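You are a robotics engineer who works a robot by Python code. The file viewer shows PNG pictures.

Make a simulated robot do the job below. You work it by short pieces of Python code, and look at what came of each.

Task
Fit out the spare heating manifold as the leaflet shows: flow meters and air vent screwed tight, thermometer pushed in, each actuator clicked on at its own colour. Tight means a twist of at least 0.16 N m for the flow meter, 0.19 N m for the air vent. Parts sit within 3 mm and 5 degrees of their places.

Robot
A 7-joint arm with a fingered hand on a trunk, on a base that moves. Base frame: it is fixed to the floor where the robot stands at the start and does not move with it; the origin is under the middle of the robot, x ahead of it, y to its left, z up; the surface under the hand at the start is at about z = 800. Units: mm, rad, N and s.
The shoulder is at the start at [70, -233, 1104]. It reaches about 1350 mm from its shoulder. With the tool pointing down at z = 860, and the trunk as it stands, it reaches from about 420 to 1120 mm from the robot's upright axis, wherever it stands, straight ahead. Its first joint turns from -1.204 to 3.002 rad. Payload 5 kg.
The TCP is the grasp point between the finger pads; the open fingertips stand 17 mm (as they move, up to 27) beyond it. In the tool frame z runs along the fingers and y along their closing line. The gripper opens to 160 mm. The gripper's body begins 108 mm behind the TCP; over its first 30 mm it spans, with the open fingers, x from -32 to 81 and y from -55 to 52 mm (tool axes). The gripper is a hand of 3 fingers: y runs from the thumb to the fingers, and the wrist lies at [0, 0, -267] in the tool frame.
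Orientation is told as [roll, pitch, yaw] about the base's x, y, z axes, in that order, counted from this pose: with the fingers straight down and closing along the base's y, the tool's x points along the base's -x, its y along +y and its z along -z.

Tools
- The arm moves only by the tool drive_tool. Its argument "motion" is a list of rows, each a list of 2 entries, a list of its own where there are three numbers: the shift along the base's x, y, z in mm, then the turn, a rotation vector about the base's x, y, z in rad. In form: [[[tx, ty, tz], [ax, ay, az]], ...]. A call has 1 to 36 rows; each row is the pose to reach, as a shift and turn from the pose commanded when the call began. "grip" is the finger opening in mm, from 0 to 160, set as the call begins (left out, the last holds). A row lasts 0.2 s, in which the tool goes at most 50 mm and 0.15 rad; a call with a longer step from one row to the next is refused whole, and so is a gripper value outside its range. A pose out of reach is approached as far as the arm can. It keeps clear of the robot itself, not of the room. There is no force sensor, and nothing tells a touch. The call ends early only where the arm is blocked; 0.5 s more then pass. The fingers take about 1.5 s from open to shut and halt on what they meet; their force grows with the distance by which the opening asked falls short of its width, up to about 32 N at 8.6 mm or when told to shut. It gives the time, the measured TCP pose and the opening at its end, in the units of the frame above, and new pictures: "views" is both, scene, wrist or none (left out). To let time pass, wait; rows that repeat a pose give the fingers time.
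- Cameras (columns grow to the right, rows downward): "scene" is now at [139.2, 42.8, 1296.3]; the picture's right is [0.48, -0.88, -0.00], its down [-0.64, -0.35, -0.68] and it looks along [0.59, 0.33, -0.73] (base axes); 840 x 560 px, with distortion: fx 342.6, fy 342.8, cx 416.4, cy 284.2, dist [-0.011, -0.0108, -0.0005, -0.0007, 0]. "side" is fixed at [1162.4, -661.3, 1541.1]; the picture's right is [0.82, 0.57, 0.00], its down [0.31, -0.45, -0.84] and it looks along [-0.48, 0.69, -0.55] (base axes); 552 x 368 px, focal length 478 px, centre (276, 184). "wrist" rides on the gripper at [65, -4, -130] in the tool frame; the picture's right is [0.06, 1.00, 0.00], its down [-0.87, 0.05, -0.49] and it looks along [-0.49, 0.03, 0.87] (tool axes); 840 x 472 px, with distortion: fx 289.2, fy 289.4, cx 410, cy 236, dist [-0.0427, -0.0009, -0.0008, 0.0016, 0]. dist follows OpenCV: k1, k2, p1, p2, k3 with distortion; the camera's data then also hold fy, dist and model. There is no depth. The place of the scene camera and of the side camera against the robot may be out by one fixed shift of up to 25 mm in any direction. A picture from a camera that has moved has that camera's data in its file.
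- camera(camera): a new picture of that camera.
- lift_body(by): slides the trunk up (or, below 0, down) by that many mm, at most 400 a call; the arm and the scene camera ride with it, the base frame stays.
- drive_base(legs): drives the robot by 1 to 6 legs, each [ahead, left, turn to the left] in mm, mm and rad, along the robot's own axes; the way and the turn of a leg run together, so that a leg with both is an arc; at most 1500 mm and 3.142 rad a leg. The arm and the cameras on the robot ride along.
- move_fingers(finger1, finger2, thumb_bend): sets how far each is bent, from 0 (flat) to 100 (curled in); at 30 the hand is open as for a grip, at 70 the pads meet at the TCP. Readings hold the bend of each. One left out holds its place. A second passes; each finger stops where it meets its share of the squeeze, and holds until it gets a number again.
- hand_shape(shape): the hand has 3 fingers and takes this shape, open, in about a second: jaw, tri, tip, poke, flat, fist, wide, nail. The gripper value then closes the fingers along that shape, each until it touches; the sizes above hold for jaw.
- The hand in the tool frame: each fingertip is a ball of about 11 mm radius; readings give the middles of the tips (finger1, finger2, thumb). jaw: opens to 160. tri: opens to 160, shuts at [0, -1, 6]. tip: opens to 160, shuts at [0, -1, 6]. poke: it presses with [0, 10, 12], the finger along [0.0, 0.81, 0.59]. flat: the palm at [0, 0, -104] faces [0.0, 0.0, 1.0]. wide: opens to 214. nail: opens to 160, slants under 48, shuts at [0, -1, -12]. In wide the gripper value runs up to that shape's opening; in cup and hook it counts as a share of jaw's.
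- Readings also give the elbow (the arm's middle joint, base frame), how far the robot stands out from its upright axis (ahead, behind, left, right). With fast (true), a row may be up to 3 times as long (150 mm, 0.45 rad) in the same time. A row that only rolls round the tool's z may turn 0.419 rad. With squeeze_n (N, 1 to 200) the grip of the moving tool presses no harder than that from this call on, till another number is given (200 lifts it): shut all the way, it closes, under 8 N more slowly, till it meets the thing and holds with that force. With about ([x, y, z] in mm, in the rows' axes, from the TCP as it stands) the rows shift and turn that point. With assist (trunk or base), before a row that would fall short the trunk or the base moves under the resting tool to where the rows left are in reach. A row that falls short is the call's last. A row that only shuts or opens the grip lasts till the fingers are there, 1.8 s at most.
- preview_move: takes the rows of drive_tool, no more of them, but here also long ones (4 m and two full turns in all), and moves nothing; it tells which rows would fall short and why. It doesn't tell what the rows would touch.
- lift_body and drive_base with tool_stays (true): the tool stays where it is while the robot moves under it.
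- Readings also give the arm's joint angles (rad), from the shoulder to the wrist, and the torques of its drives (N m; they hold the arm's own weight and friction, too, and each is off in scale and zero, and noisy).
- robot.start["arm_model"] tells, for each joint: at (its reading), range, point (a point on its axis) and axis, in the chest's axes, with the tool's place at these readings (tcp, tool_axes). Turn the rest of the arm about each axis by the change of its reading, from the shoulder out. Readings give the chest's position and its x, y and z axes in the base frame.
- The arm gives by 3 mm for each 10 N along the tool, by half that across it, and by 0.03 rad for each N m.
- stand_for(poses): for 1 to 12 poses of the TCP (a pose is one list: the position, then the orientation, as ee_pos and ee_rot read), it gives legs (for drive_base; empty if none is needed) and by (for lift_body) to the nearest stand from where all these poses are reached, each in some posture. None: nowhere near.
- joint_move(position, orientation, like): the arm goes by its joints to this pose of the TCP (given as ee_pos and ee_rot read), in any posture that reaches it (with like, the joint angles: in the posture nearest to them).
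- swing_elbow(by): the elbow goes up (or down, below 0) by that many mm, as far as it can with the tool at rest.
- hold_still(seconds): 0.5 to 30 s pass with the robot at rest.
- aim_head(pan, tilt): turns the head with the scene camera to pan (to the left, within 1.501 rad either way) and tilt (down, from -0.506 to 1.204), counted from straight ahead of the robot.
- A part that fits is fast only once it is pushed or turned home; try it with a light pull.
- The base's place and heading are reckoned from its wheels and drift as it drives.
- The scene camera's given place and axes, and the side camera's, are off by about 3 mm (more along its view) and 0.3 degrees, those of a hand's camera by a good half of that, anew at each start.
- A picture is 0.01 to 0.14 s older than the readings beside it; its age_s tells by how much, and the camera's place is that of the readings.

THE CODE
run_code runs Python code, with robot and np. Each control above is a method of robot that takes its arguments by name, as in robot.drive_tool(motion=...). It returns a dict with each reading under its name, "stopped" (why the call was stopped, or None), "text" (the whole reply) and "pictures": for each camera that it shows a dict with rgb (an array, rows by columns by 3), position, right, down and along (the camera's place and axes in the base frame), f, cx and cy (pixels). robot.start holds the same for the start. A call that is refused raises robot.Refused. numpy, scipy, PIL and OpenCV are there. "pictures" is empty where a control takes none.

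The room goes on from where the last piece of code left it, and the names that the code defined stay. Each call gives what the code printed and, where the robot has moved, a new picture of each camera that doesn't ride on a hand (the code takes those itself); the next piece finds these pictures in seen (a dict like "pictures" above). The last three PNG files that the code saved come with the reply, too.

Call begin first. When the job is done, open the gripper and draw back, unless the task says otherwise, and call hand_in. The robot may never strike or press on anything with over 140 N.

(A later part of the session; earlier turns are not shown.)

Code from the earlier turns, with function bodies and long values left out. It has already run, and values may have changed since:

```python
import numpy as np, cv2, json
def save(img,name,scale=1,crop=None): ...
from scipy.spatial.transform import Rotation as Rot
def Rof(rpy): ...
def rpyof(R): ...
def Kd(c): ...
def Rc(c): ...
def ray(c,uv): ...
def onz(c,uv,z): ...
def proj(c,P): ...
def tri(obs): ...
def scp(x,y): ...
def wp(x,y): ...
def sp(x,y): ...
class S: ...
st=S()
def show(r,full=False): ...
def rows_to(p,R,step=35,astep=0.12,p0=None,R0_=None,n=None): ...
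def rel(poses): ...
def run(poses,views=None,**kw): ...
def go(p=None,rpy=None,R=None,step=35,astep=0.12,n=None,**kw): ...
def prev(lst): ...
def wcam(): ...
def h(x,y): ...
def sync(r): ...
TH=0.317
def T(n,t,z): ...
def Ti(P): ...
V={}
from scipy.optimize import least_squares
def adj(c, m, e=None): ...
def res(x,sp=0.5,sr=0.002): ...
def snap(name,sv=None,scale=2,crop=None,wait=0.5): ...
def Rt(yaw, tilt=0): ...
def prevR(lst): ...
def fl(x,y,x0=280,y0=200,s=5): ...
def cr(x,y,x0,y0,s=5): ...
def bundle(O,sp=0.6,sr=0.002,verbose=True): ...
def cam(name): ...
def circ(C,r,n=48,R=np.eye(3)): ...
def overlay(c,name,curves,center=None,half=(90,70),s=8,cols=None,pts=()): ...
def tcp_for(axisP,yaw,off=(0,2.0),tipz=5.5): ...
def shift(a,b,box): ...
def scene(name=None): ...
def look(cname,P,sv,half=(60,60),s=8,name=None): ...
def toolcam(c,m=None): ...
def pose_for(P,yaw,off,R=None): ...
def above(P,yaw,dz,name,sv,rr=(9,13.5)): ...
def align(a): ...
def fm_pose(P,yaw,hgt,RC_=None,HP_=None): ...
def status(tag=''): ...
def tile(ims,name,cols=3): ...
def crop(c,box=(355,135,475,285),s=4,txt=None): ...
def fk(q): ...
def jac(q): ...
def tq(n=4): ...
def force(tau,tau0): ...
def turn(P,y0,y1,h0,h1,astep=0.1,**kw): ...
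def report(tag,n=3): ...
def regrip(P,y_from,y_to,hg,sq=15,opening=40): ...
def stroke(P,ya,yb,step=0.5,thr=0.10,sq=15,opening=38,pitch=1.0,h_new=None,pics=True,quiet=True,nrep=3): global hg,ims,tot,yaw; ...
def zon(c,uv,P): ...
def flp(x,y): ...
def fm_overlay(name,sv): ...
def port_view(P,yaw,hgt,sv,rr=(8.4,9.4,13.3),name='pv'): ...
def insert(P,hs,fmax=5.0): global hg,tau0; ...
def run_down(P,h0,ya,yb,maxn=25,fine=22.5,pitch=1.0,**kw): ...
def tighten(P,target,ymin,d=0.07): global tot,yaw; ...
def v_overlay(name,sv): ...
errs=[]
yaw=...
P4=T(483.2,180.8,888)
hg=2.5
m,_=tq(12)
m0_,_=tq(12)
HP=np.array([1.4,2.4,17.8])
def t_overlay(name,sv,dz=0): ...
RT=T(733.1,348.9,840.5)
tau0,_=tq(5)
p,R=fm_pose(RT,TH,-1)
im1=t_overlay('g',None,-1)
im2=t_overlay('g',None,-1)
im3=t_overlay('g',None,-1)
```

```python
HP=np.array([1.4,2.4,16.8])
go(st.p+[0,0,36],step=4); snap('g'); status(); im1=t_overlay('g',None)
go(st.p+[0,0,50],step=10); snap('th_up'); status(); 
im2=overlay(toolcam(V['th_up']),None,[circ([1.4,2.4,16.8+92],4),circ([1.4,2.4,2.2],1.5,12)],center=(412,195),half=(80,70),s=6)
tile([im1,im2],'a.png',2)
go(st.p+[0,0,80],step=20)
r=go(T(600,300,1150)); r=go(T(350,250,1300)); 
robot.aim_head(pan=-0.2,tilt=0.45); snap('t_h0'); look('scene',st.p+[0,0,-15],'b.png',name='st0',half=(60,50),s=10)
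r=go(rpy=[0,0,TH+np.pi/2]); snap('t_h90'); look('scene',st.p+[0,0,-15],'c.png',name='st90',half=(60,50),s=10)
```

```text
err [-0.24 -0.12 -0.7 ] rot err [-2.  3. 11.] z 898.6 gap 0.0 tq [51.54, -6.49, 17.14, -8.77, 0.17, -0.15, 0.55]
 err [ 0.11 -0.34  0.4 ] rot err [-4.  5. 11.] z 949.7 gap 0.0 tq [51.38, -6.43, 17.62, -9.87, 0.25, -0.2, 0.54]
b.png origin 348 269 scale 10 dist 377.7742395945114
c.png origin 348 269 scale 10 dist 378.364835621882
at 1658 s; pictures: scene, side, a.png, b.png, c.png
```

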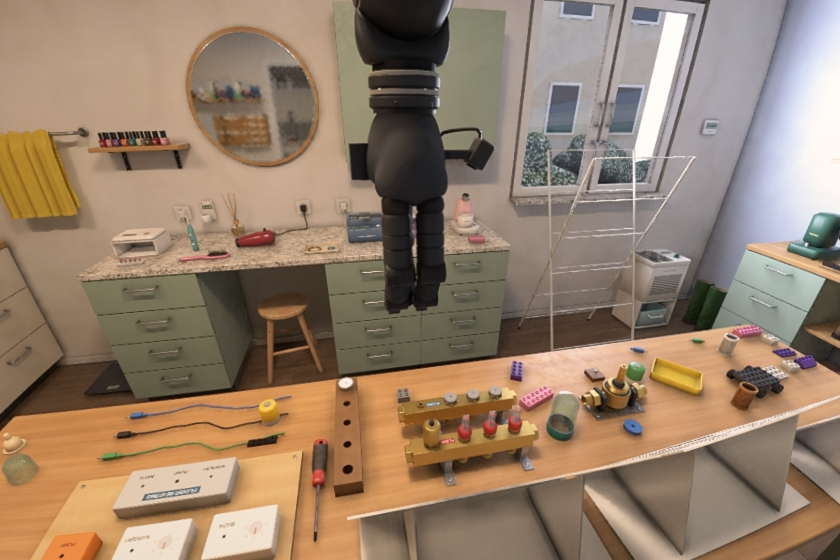

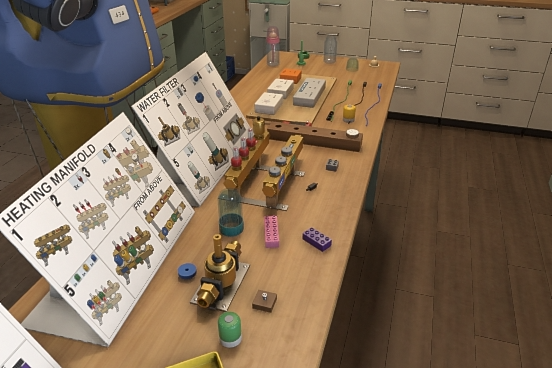

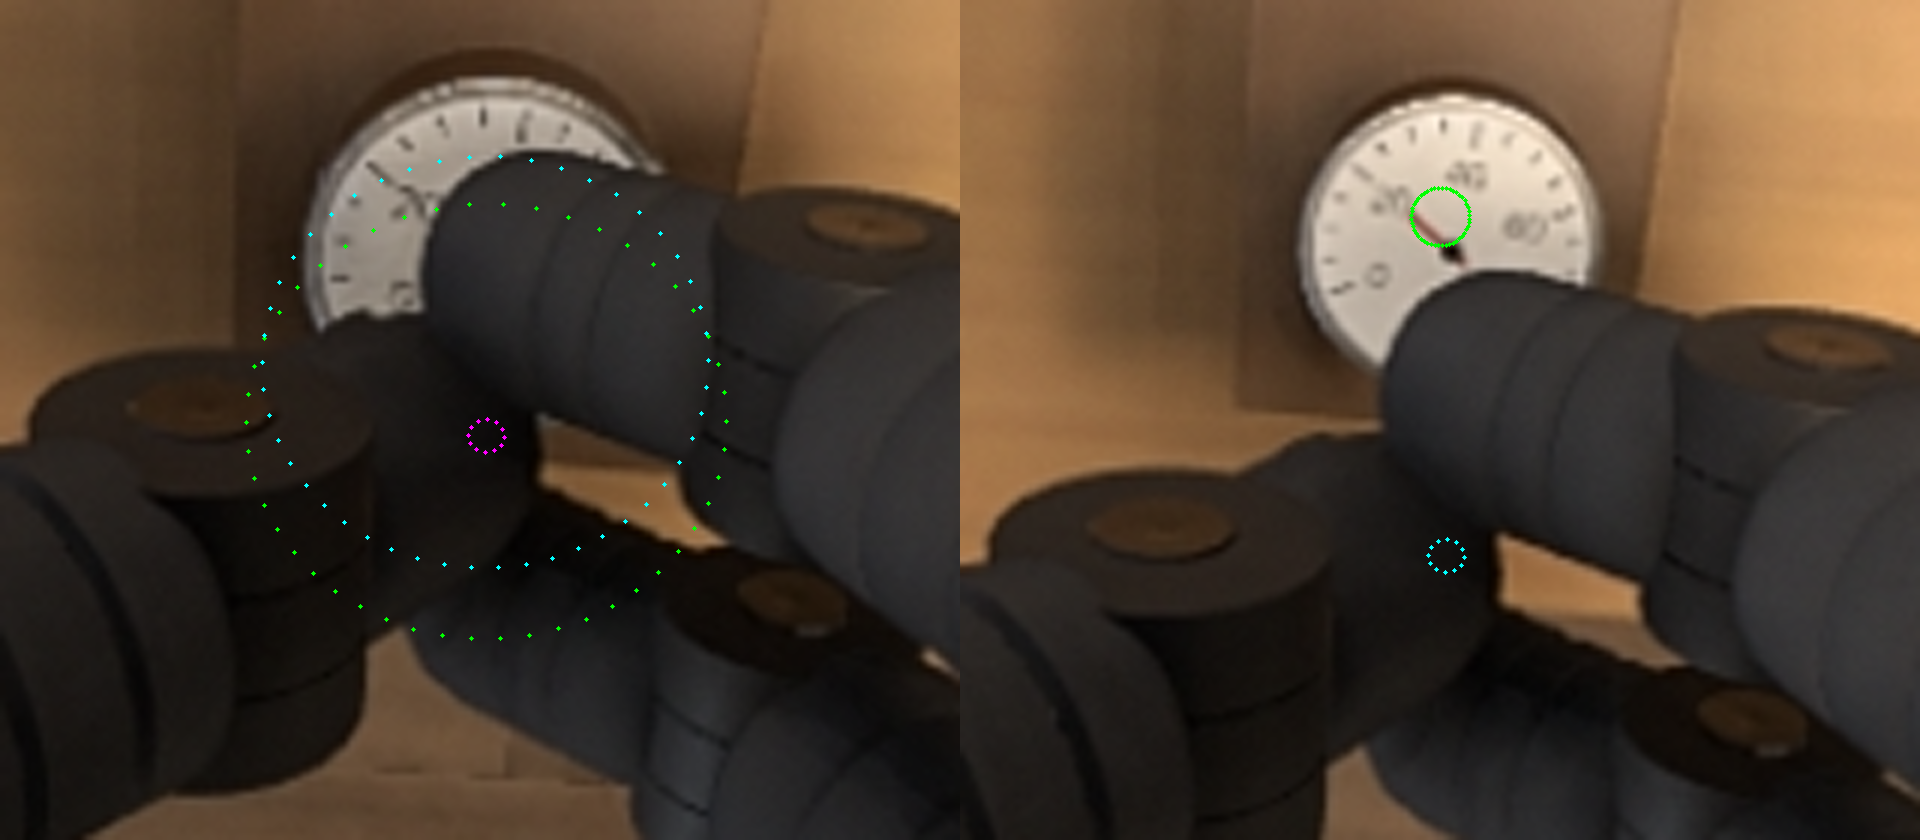

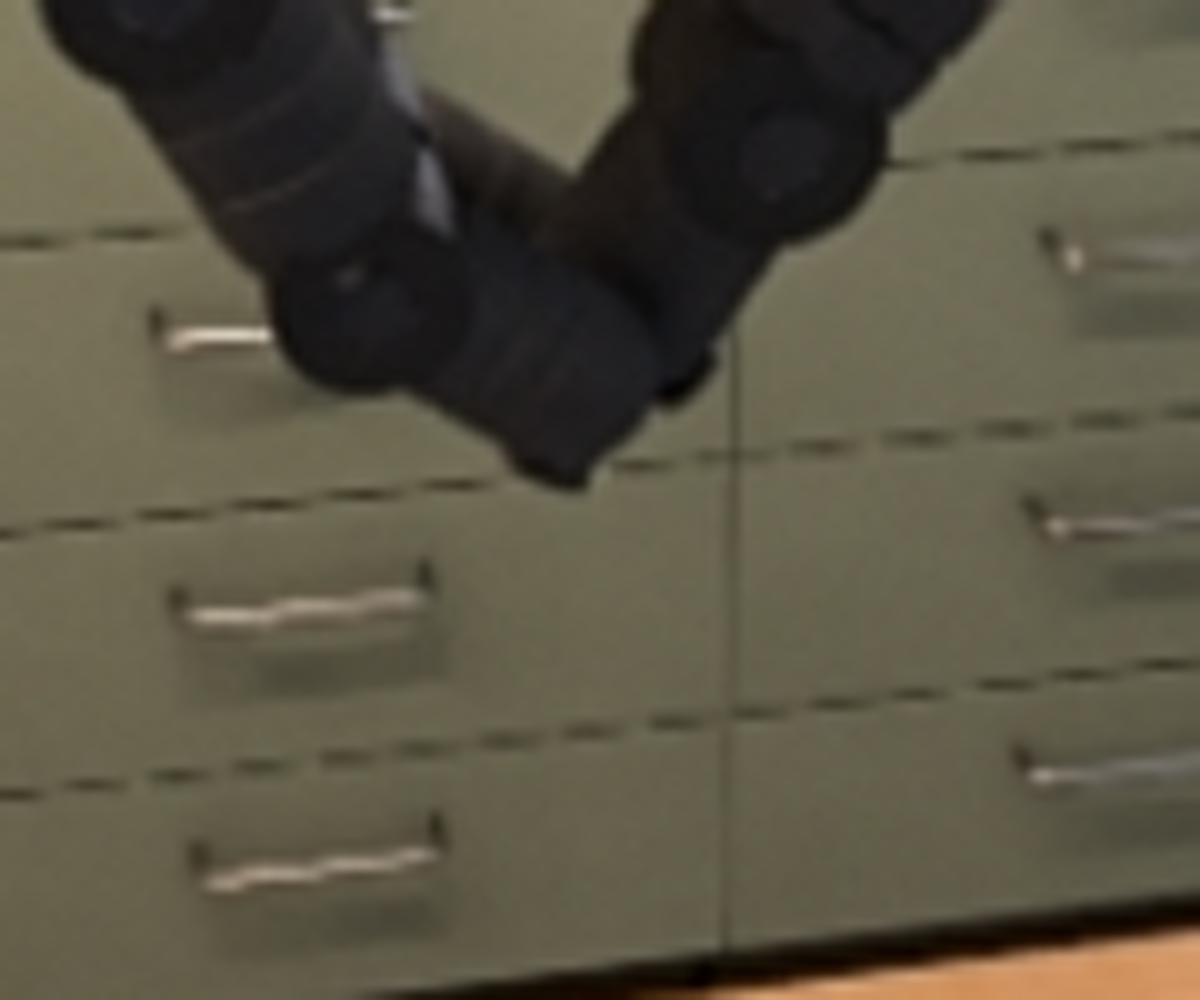

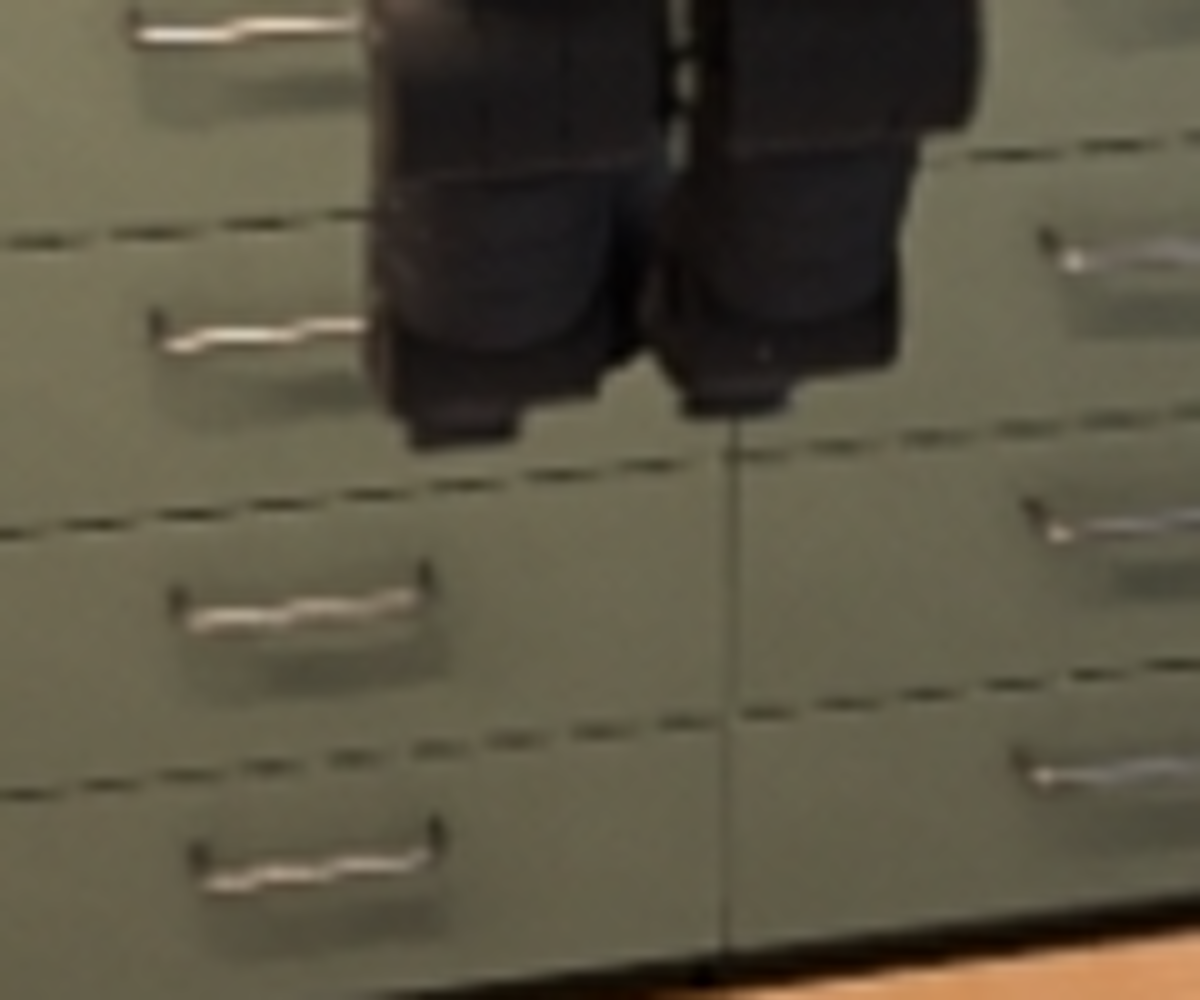

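```python
r=go(rpy=[0,0,TH-0.2],grip=60)
robot.aim_head(pan=-0.2,tilt=0.1)
r=go(T(350,250,1420)); show(r)
ims=[]
def hv(txt):
    c=scene(); u=proj(c,st.p)[0].astype(int); ims.append(crop(c,(u[0]-70,u[1]-50,u[0]+70,u[1]+40),s=6,txt=txt)); 
for shp,gs in (('jaw',(44,31)),('nail',(48,40,31,20))):
    robot.hand_shape(shape=shp)
    for g in gs:
        go(grip=g); r=robot.hold_still(seconds=1.0); print(shp,g,r['finger_gap'],r['bend'],r['fingertips']); hv('%s %d'%(shp,g))
tile(ims,'a.png',2)
```

```text
t 1665.9 pos [254.8, 346.1, 1420.4] rot [0.001, 0.004, 0.122] gap 59.2 stopped None
   q [2.847, 0.475, -1.981, 2.009, -1.346, 1.105, 1.614] tq [16.8, -12.97, 10.08, -18.51, 0.22, -0.32, 0.47]
jaw 44 43.5 [59.0, 59.0, 59.0] [[14.6, 32.4, 6.0], [-15.4, 32.3, 5.6], [-0.1, -34.4, 4.7]]
jaw 31 31.3 [62.0, 62.0, 62.0] [[15.2, 24.7, 6.3], [-15.2, 25.4, 6.0], [-0.4, -27.9, 5.9]]
nail 48 48.6 [62.0, 62.0, 46.0] [[15.0, 34.0, -12.8], [-15.0, 34.9, -11.4], [0.3, -35.7, -13.2]]
nail 40 39.5 [65.0, 64.0, 50.0] [[15.4, 29.5, -11.7], [-15.3, 31.2, -12.1], [0.0, -32.7, -12.6]]
nail 31 31.3 [67.0, 67.0, 53.0] [[15.4, 26.1, -11.6], [-14.3, 25.7, -11.8], [0.3, -26.8, -13.8]]
nail 20 19.7 [70.0, 71.0, 56.0] [[15.4, 19.9, -10.7], [-15.3, 20.2, -12.0], [0.4, -22.2, -13.4]]
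at 1684 s; pictures: scene, side, a.png
```

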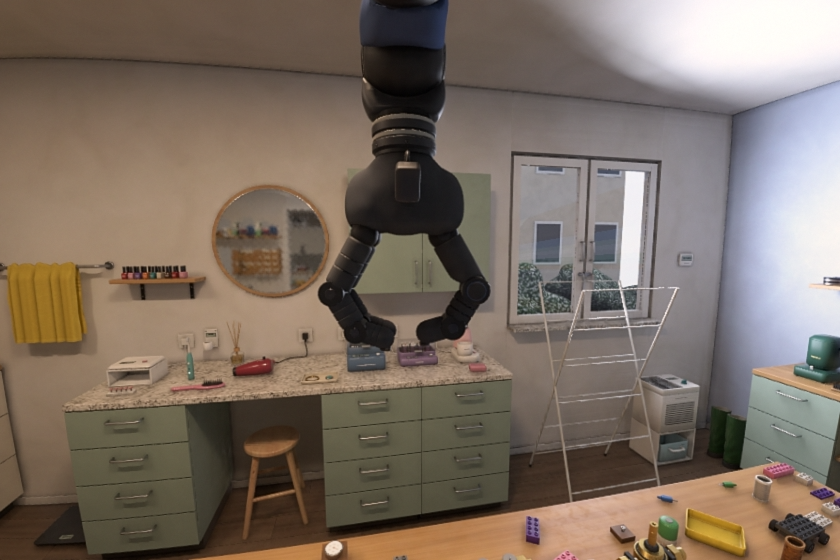

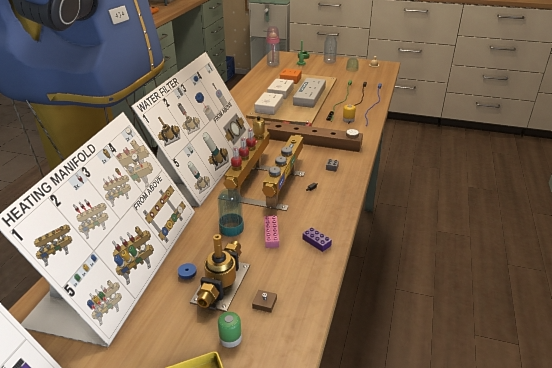

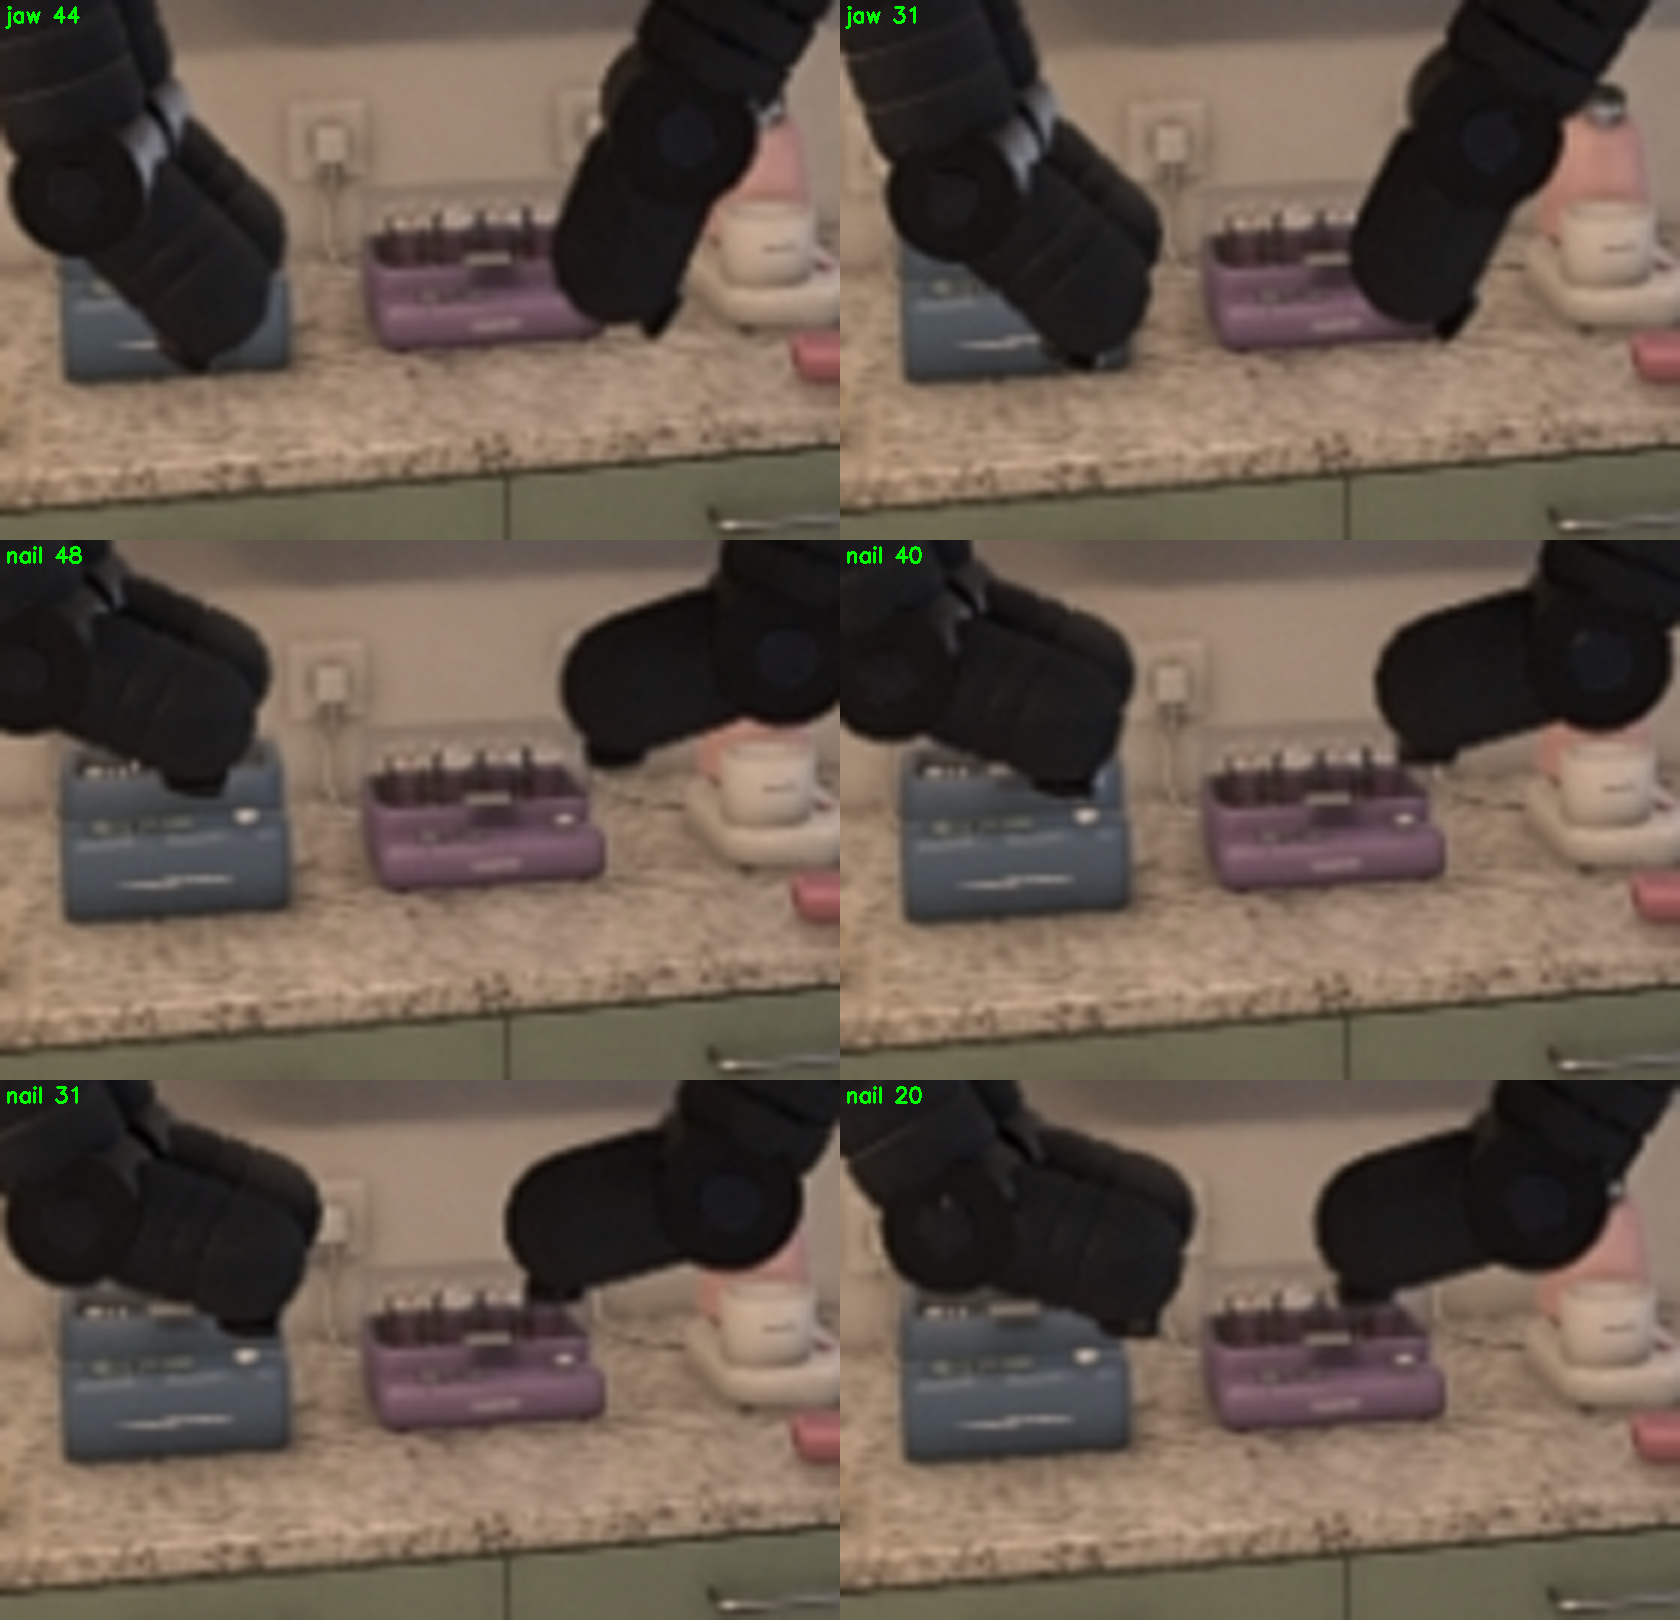

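```python
robot.hand_shape(shape='jaw'); go(grip=56)
robot.aim_head(pan=0.0,tilt=0.8)
# resync the bookkeeping of the turn
e=Rot.from_matrix(Rof(st.last['ee_rot'])@st.R.T).as_rotvec(); print(e); st.R=Rot.from_rotvec([0,0,0.007]).as_matrix()@st.R
r=go(T(550,300,1200),rpy=[0,0,TH])
RC=align([0,0.035,1]); HP=np.array([1.4,2.9,16.8])
print('tip heights',[ (Rof([0,0,TH])@RC@np.array(v))[2] for v in ([15,25.5,6],[0,-27,4.7])])
p,R=fm_pose(RT,TH,120); r=go(p,R=R); status()
p,R=fm_pose(RT,TH,25); r=go(p,R=R,step=20,grip=44); status()
def t_over2(name,P,sv=None):
    # dial model placed in the world at P (rack top), seen from the commanded pose
    c=toolcam(V[name]); f=lambda X:(st.R.T@(X-st.p).T).T
    return overlay(c,sv,[f(circ(P+[0,0,14.6],20)),f(circ(P+[0,0,2],20)),f(circ(P+[0,0,14.6],1.5,12))],half=(80,70),s=6)
p,R=fm_pose(RT,TH,8); r=go(p,R=R,step=6); snap('g'); status(); t_over2('g',RT,'a.png')
```

```text
[-0.  0.  0.]
tip heights [np.float64(-6.888282218441468), np.float64(-3.7527021734127985)]
 err [ 0.33 -1.03  1.51] rot err [-2. -1. -4.] z 978.9 gap 56.4 tq [50.17, -4.92, 15.13, -12.12, 0.2, -0.45, 0.59]
 err [-0.27 -1.57 -0.09] rot err [-1. -3. -4.] z 882.3 gap 44.9 tq [52.12, -4.46, 15.72, -10.23, 0.1, -0.22, 0.53]
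 err [-0.4  -1.   -0.09] rot err [-1. -3. -4.] z 865.3 gap 44.9 tq [52.32, -5.71, 15.91, -10.35, 0.12, -0.29, 0.56]
a.png origin 333 139 scale 6
at 1698 s; pictures: scene, side, a.png
```

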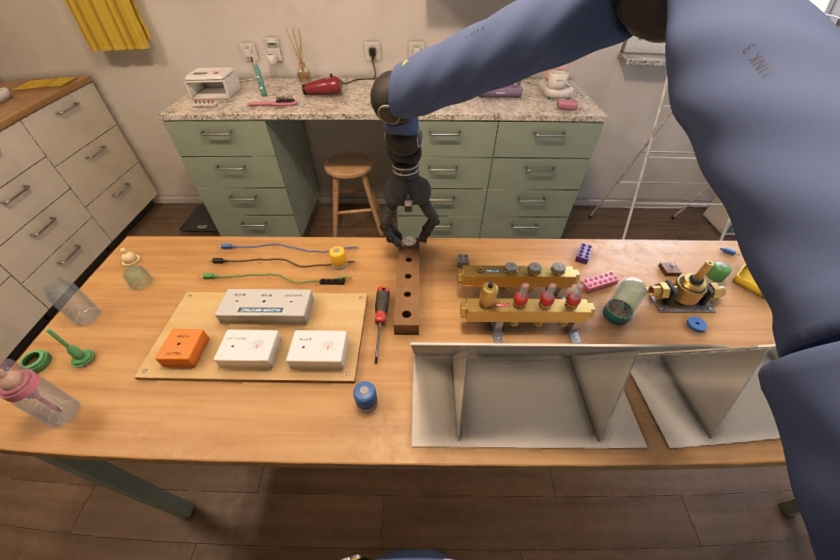

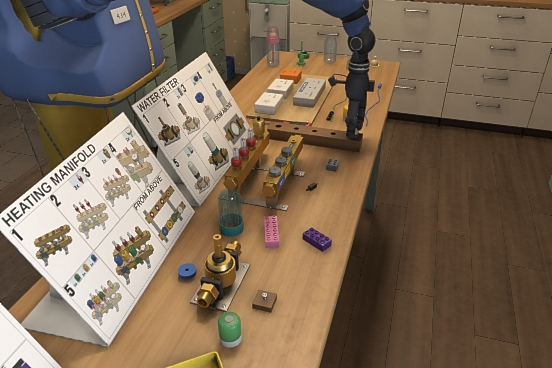

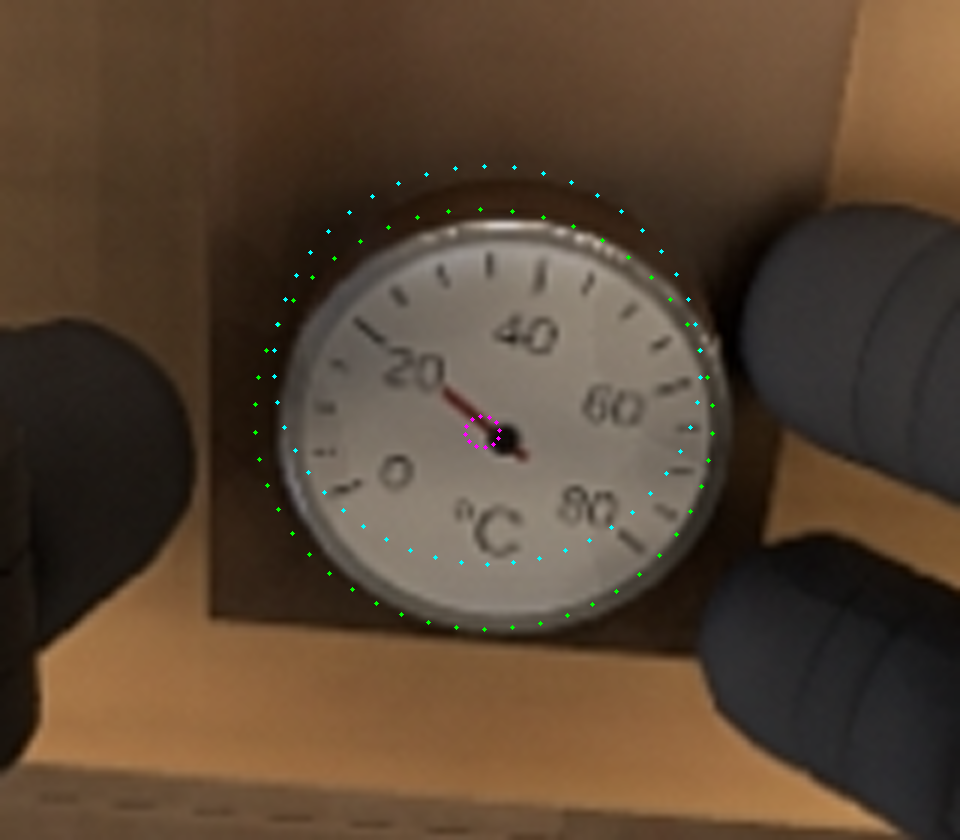

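```python
RC=align([0,-0.035,1]); HP=np.array([1.4,1.9,16.8])
print('tip heights',[ (Rof([0,0,TH])@RC@np.array(v))[2] for v in ([15,25.5,6],[0,-27,4.7])])
RT=T(733.6,350.2,840.5)
p,R=fm_pose(RT,TH,12); r=go(p,R=R,step=6); p,R=fm_pose(RT,TH,4); r=go(p,R=R,step=4,grip=40); snap('g'); status(); im1=t_over2('g',RT)
tau0,_=tq(6)
for hh in (1,0,-1,-2,-3,-4):
    p,R=fm_pose(RT,TH,hh); go(p,R=R); m=report('h %d'%hh,5); hg=hh
    if force(m,tau0)[2]>2.2: break
snap('g'); im2=t_over2('g',RT); tile([im1,im2],'a.png',2)
```

```text
tip heights [np.float64(-5.104374527484918), np.float64(-5.6415456108962045)]
 err [-1.47 -0.99 -0.02] rot err [ 2.  1. -3.] z 861.2 gap 41.3 tq [52.14, -6.82, 16.49, -9.56, 0.31, -0.18, 0.44]
h 1 z 857.9 err [ 0.46 -1.2  -0.32] rot [ 0.  2. -1.] gap 41.3 F [ 0.09 -0.06 -0.07  0.03] t7 0.51 q7 1.286
h 0 z 858.1 err [ 0.99 -1.17  0.88] rot [ 2. -0. -1.] gap 41.3 F [ 0.08 -0.22  0.42  0.04] t7 0.51 q7 1.285
h -1 z 856.6 err [-0.01 -1.68  0.38] rot [ 2.  1. -3.] gap 41.3 F [-0.16 -0.14  0.87  0.05] t7 0.53 q7 1.285
h -2 z 856.1 err [-0.28  0.09  0.88] rot [ 1.  1. -3.] gap 41.3 F [-0.1  -0.16  0.11  0.04] t7 0.51 q7 1.285
h -3 z 854.1 err [-1.35  0.34 -0.12] rot [ 1.  0. -3.] gap 41.4 F [ 0.06 -0.25  0.69  0.06] t7 0.54 q7 1.285
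h -4 z 853.8 err [-1.29  0.21  0.58] rot [-0.  1. -2.] gap 39.8 F [-0.03 -0.33  1.32 -0.03] t7 0.45 q7 1.292
at 1722 s; pictures: scene, side, a.png
```

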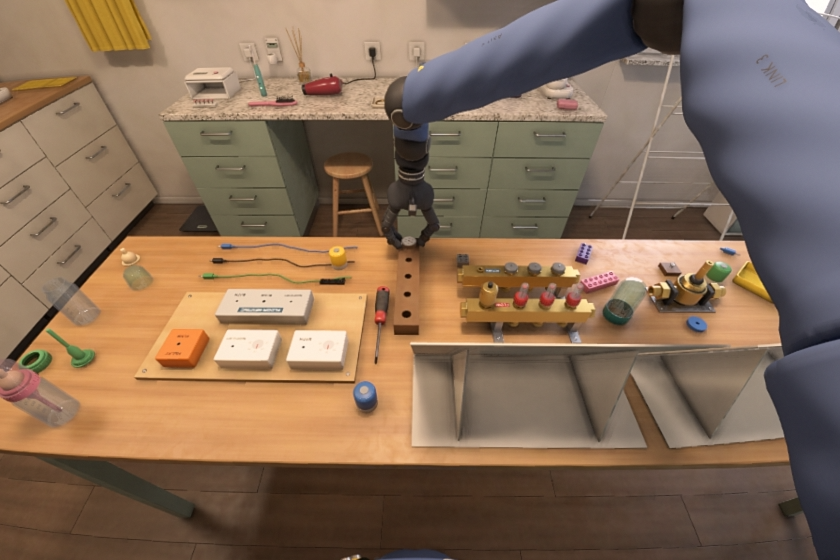

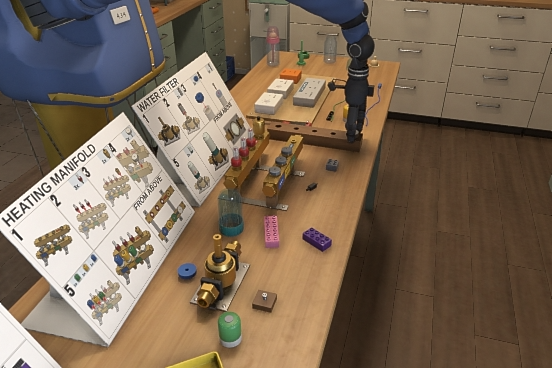

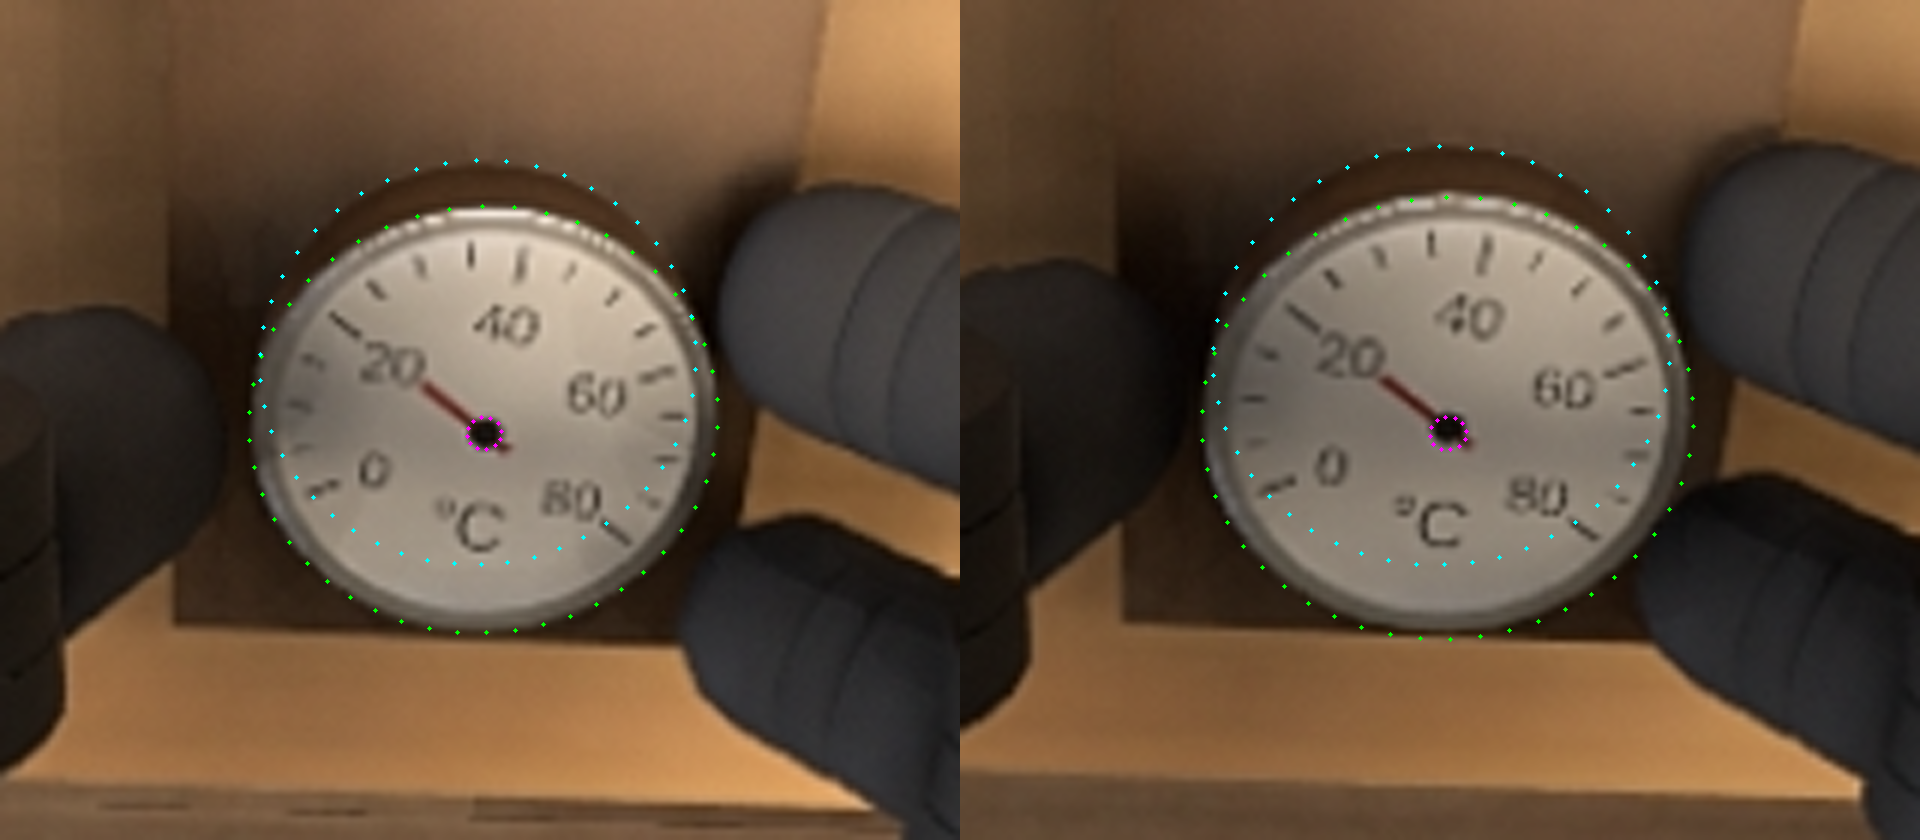

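```python
go(grip=0,squeeze_n=10); report('closed'); ims=[crop(snap('tc'),(355,165,475,275),txt='closed')]; print(V['tc']['tips'])
for dz in (4,6,8,8,8):
    go(st.p+[0,0,dz],step=2); m=report('lift'); ims.append(crop(snap('x'),(355,165,475,275),txt='%.0f'%(st.p[2]-853.3)))
    print('   creep px',shift(V['tc']['rgb'],V['x']['rgb'],(392,200,436,246)))
    if st.last['finger_gap']<27: break
tile(ims,'a.png',3)
```

```text
closed z 854.4 err [-1.16  0.59  1.18] rot [ 2.  2. -1.] gap 35.8 F [-0.14 -0.08  2.99  0.03] t7 0.51 q7 1.292
[[14.7, 30.4, 6.1], [-15.2, 29.3, 6.2], [-0.2, -27.0, 4.6]]
lift z 857.8 err [ 0.87 -0.6   0.58] rot [ 2. -0. -1.] gap 31.4 F [-0.06 -0.68  0.27  0.01] t7 0.48 q7 1.29
   creep px [ 2.06 -1.2 ]
lift z 863.2 err [ 1.18 -0.28 -0.02] rot [ 3.  1. -4.] gap 31.3 F [-0.11 -0.51 -0.16  0.07] t7 0.55 q7 1.29
   creep px [ 3.02 -0.97]
lift z 871.4 err [ 0.11 -0.35  0.18] rot [ 3. -0. -2.] gap 33.8 F [-0.09 -0.05  0.01  0.07] t7 0.54 q7 1.288
   creep px [ 2.96 -0.66]
lift z 879.6 err [ 0.93 -1.04  0.38] rot [ 3. -0. -2.] gap 33.8 F [-0.12 -0.09  0.16  0.09] t7 0.56 q7 1.286
   creep px [ 2.97 -0.64]
lift z 888.2 err [ 0.74 -1.3   0.98] rot [ 2.  1. -1.] gap 33.8 F [-0.23  0.21  0.24  0.01] t7 0.48 q7 1.285
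   creep px [ 2.96 -0.64]
at 1740 s; pictures: scene, side, a.png
```

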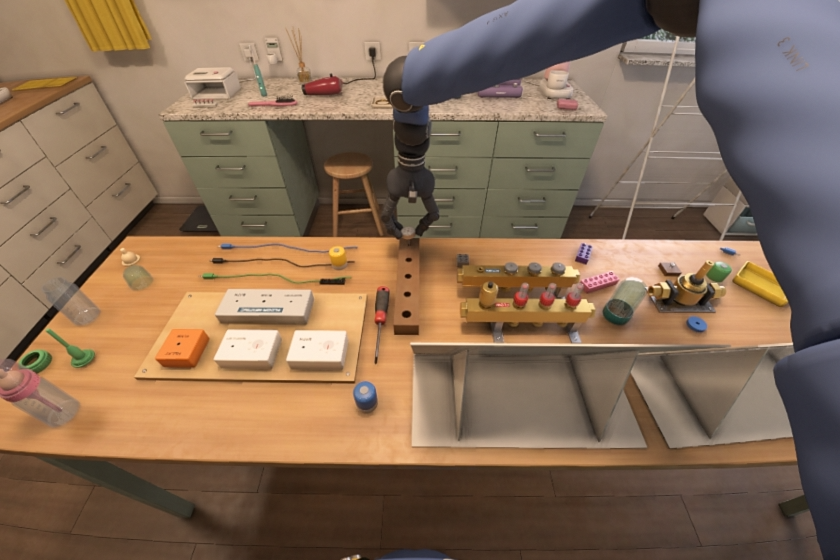

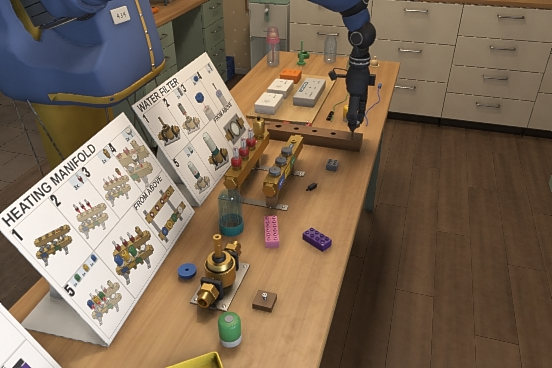

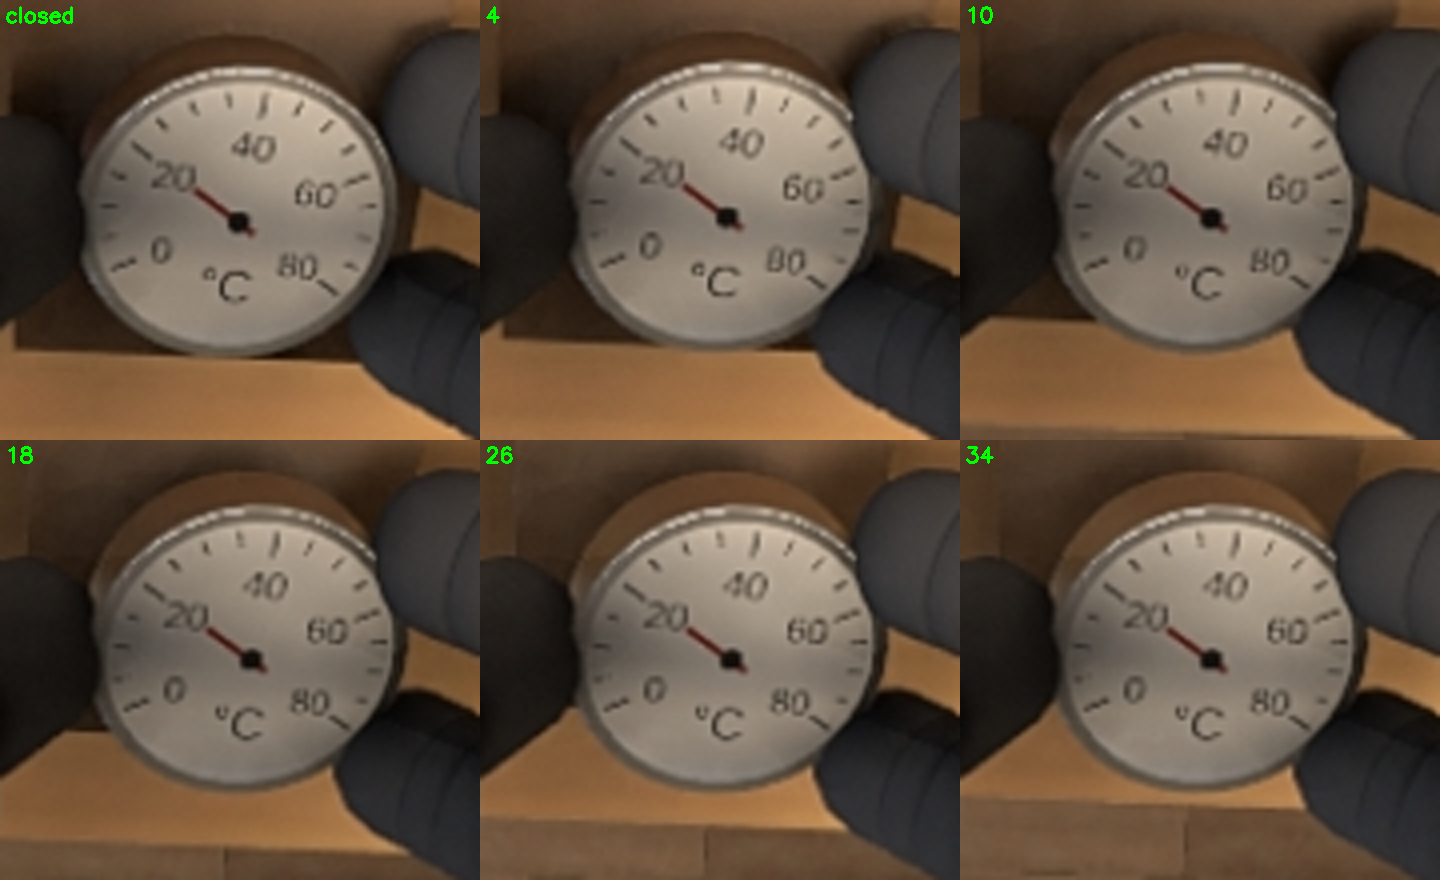

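```python
from scipy.ndimage import map_coordinates, gaussian_filter
ctl=toolcam(V['g'])
def hp(img):
    g=cv2.cvtColor(img,cv2.COLOR_RGB2GRAY).astype(float); g=gaussian_filter(g,0.6); b=gaussian_filter(g,3.0); return (g-b)/(b+10)
Rw=(Rof([0,0,TH])@RC).T           # world axes in the tool frame at the flat picture
C0=onz(ctl,cr(1447-960,429,334,165,6),0) if False else None
p_,R_=fm_pose(RT,TH,-4); C0=R_.T@(RT+[0,0,14.6]-p_)
# refine C0 so that it falls on the hub in the flat picture
g=gaussian_filter(cv2.cvtColor(V['g']['rgb'],cv2.COLOR_RGB2GRAY).astype(float),1.0); u0=proj(ctl,C0)[0]
ys,xs=np.mgrid[int(u0[1])-3:int(u0[1])+5,int(u0[0])-3:int(u0[0])+5]; wv=np.clip(60-g[ys,xs],0,None); hub=(np.sum(xs*wv)/wv.sum(),np.sum(ys*wv)/wv.sum())
C0=onz(ctl,hub,C0[2]); print('hub',hub,u0,'C0',C0)
B0=RC.T@np.eye(3)                  # dial axes in the tool frame (z along the stem)
gx,gy=np.mgrid[-16:16.01:0.4,-16:16.01:0.4]; mk=(gx**2+gy**2<16**2)&(gx**2+gy**2>2.5**2); G=np.stack([gx[mk],gy[mk],0*gx[mk]],1)
def samp(H,C,B): u=proj(ctl,C+G@B.T); return map_coordinates(H,[u[:,1],u[:,0]],order=3)
TPL=samp(hp(V['g']['rgb']),C0,B0)
def dial_pose(c,x0=None):
    H=hp(c['rgb'])
    def f(x): return samp(H,C0+x[:3],Rot.from_rotvec(x[3:6]).as_matrix()@B0)*x[6]-TPL
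    best=None
    for s0 in ([x0] if x0 is not None else [np.array([0,dy,0,rx,0,0,1.]) for dy in (0,1.5) for rx in (-0.1,0,0.1)]):
        s=least_squares(f,s0,x_scale=[1,1,3,.05,.05,.02,1],diff_step=None)
        if best is None or s.cost<best.cost: best=s
    x=best.x; B=Rot.from_rotvec(x[3:6]).as_matrix()@B0
    print('hub',C0+x[:3],'axis',B[:,2]*1000,'turn %.3f'%x[5],'fit %.2f'%np.sqrt(2*best.cost/np.sum(TPL**2))); return C0+x[:3],B,x
dial_pose(V['tc']); Cd,Bd,xd=dial_pose(V['x'])
go(st.p+[0,0,20],step=3); snap('x',wait=3); status(); Cd,Bd,xd=dial_pose(V['x'],xd)
look('side',st.p,'a.png',half=(40,40),s=12)
save(V['x']['rgb'],'b.png',6,(330,120,490,280))
```

```text
hub (np.float64(412.8810217359101), np.float64(219.85918511003837)) [412.91 220.79] C0 [ 1.9   2.5  -1.79]
hub [ 1.93  3.15 -2.  ] axis [ -2.27 -92.78 995.68] turn 0.001 fit 0.31
hub [ 2.1   4.66 -1.6 ] axis [  11.85 -127.08  991.82] turn -0.008 fit 0.31
 err [-0.3  -0.64 -0.82] rot err [ 3. -1. -2.] z 906.4 gap 33.0 tq [51.48, -6.39, 16.17, -10.11, 0.3, -0.21, 0.48]
hub [ 2.14  4.16 -1.41] axis [   5.17 -109.76  993.94] turn -0.006 fit 0.34
a.png origin 311 79 scale 12 dist 1489.9019294609732
at 1745 s; pictures: scene, side, a.png, b.png
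```

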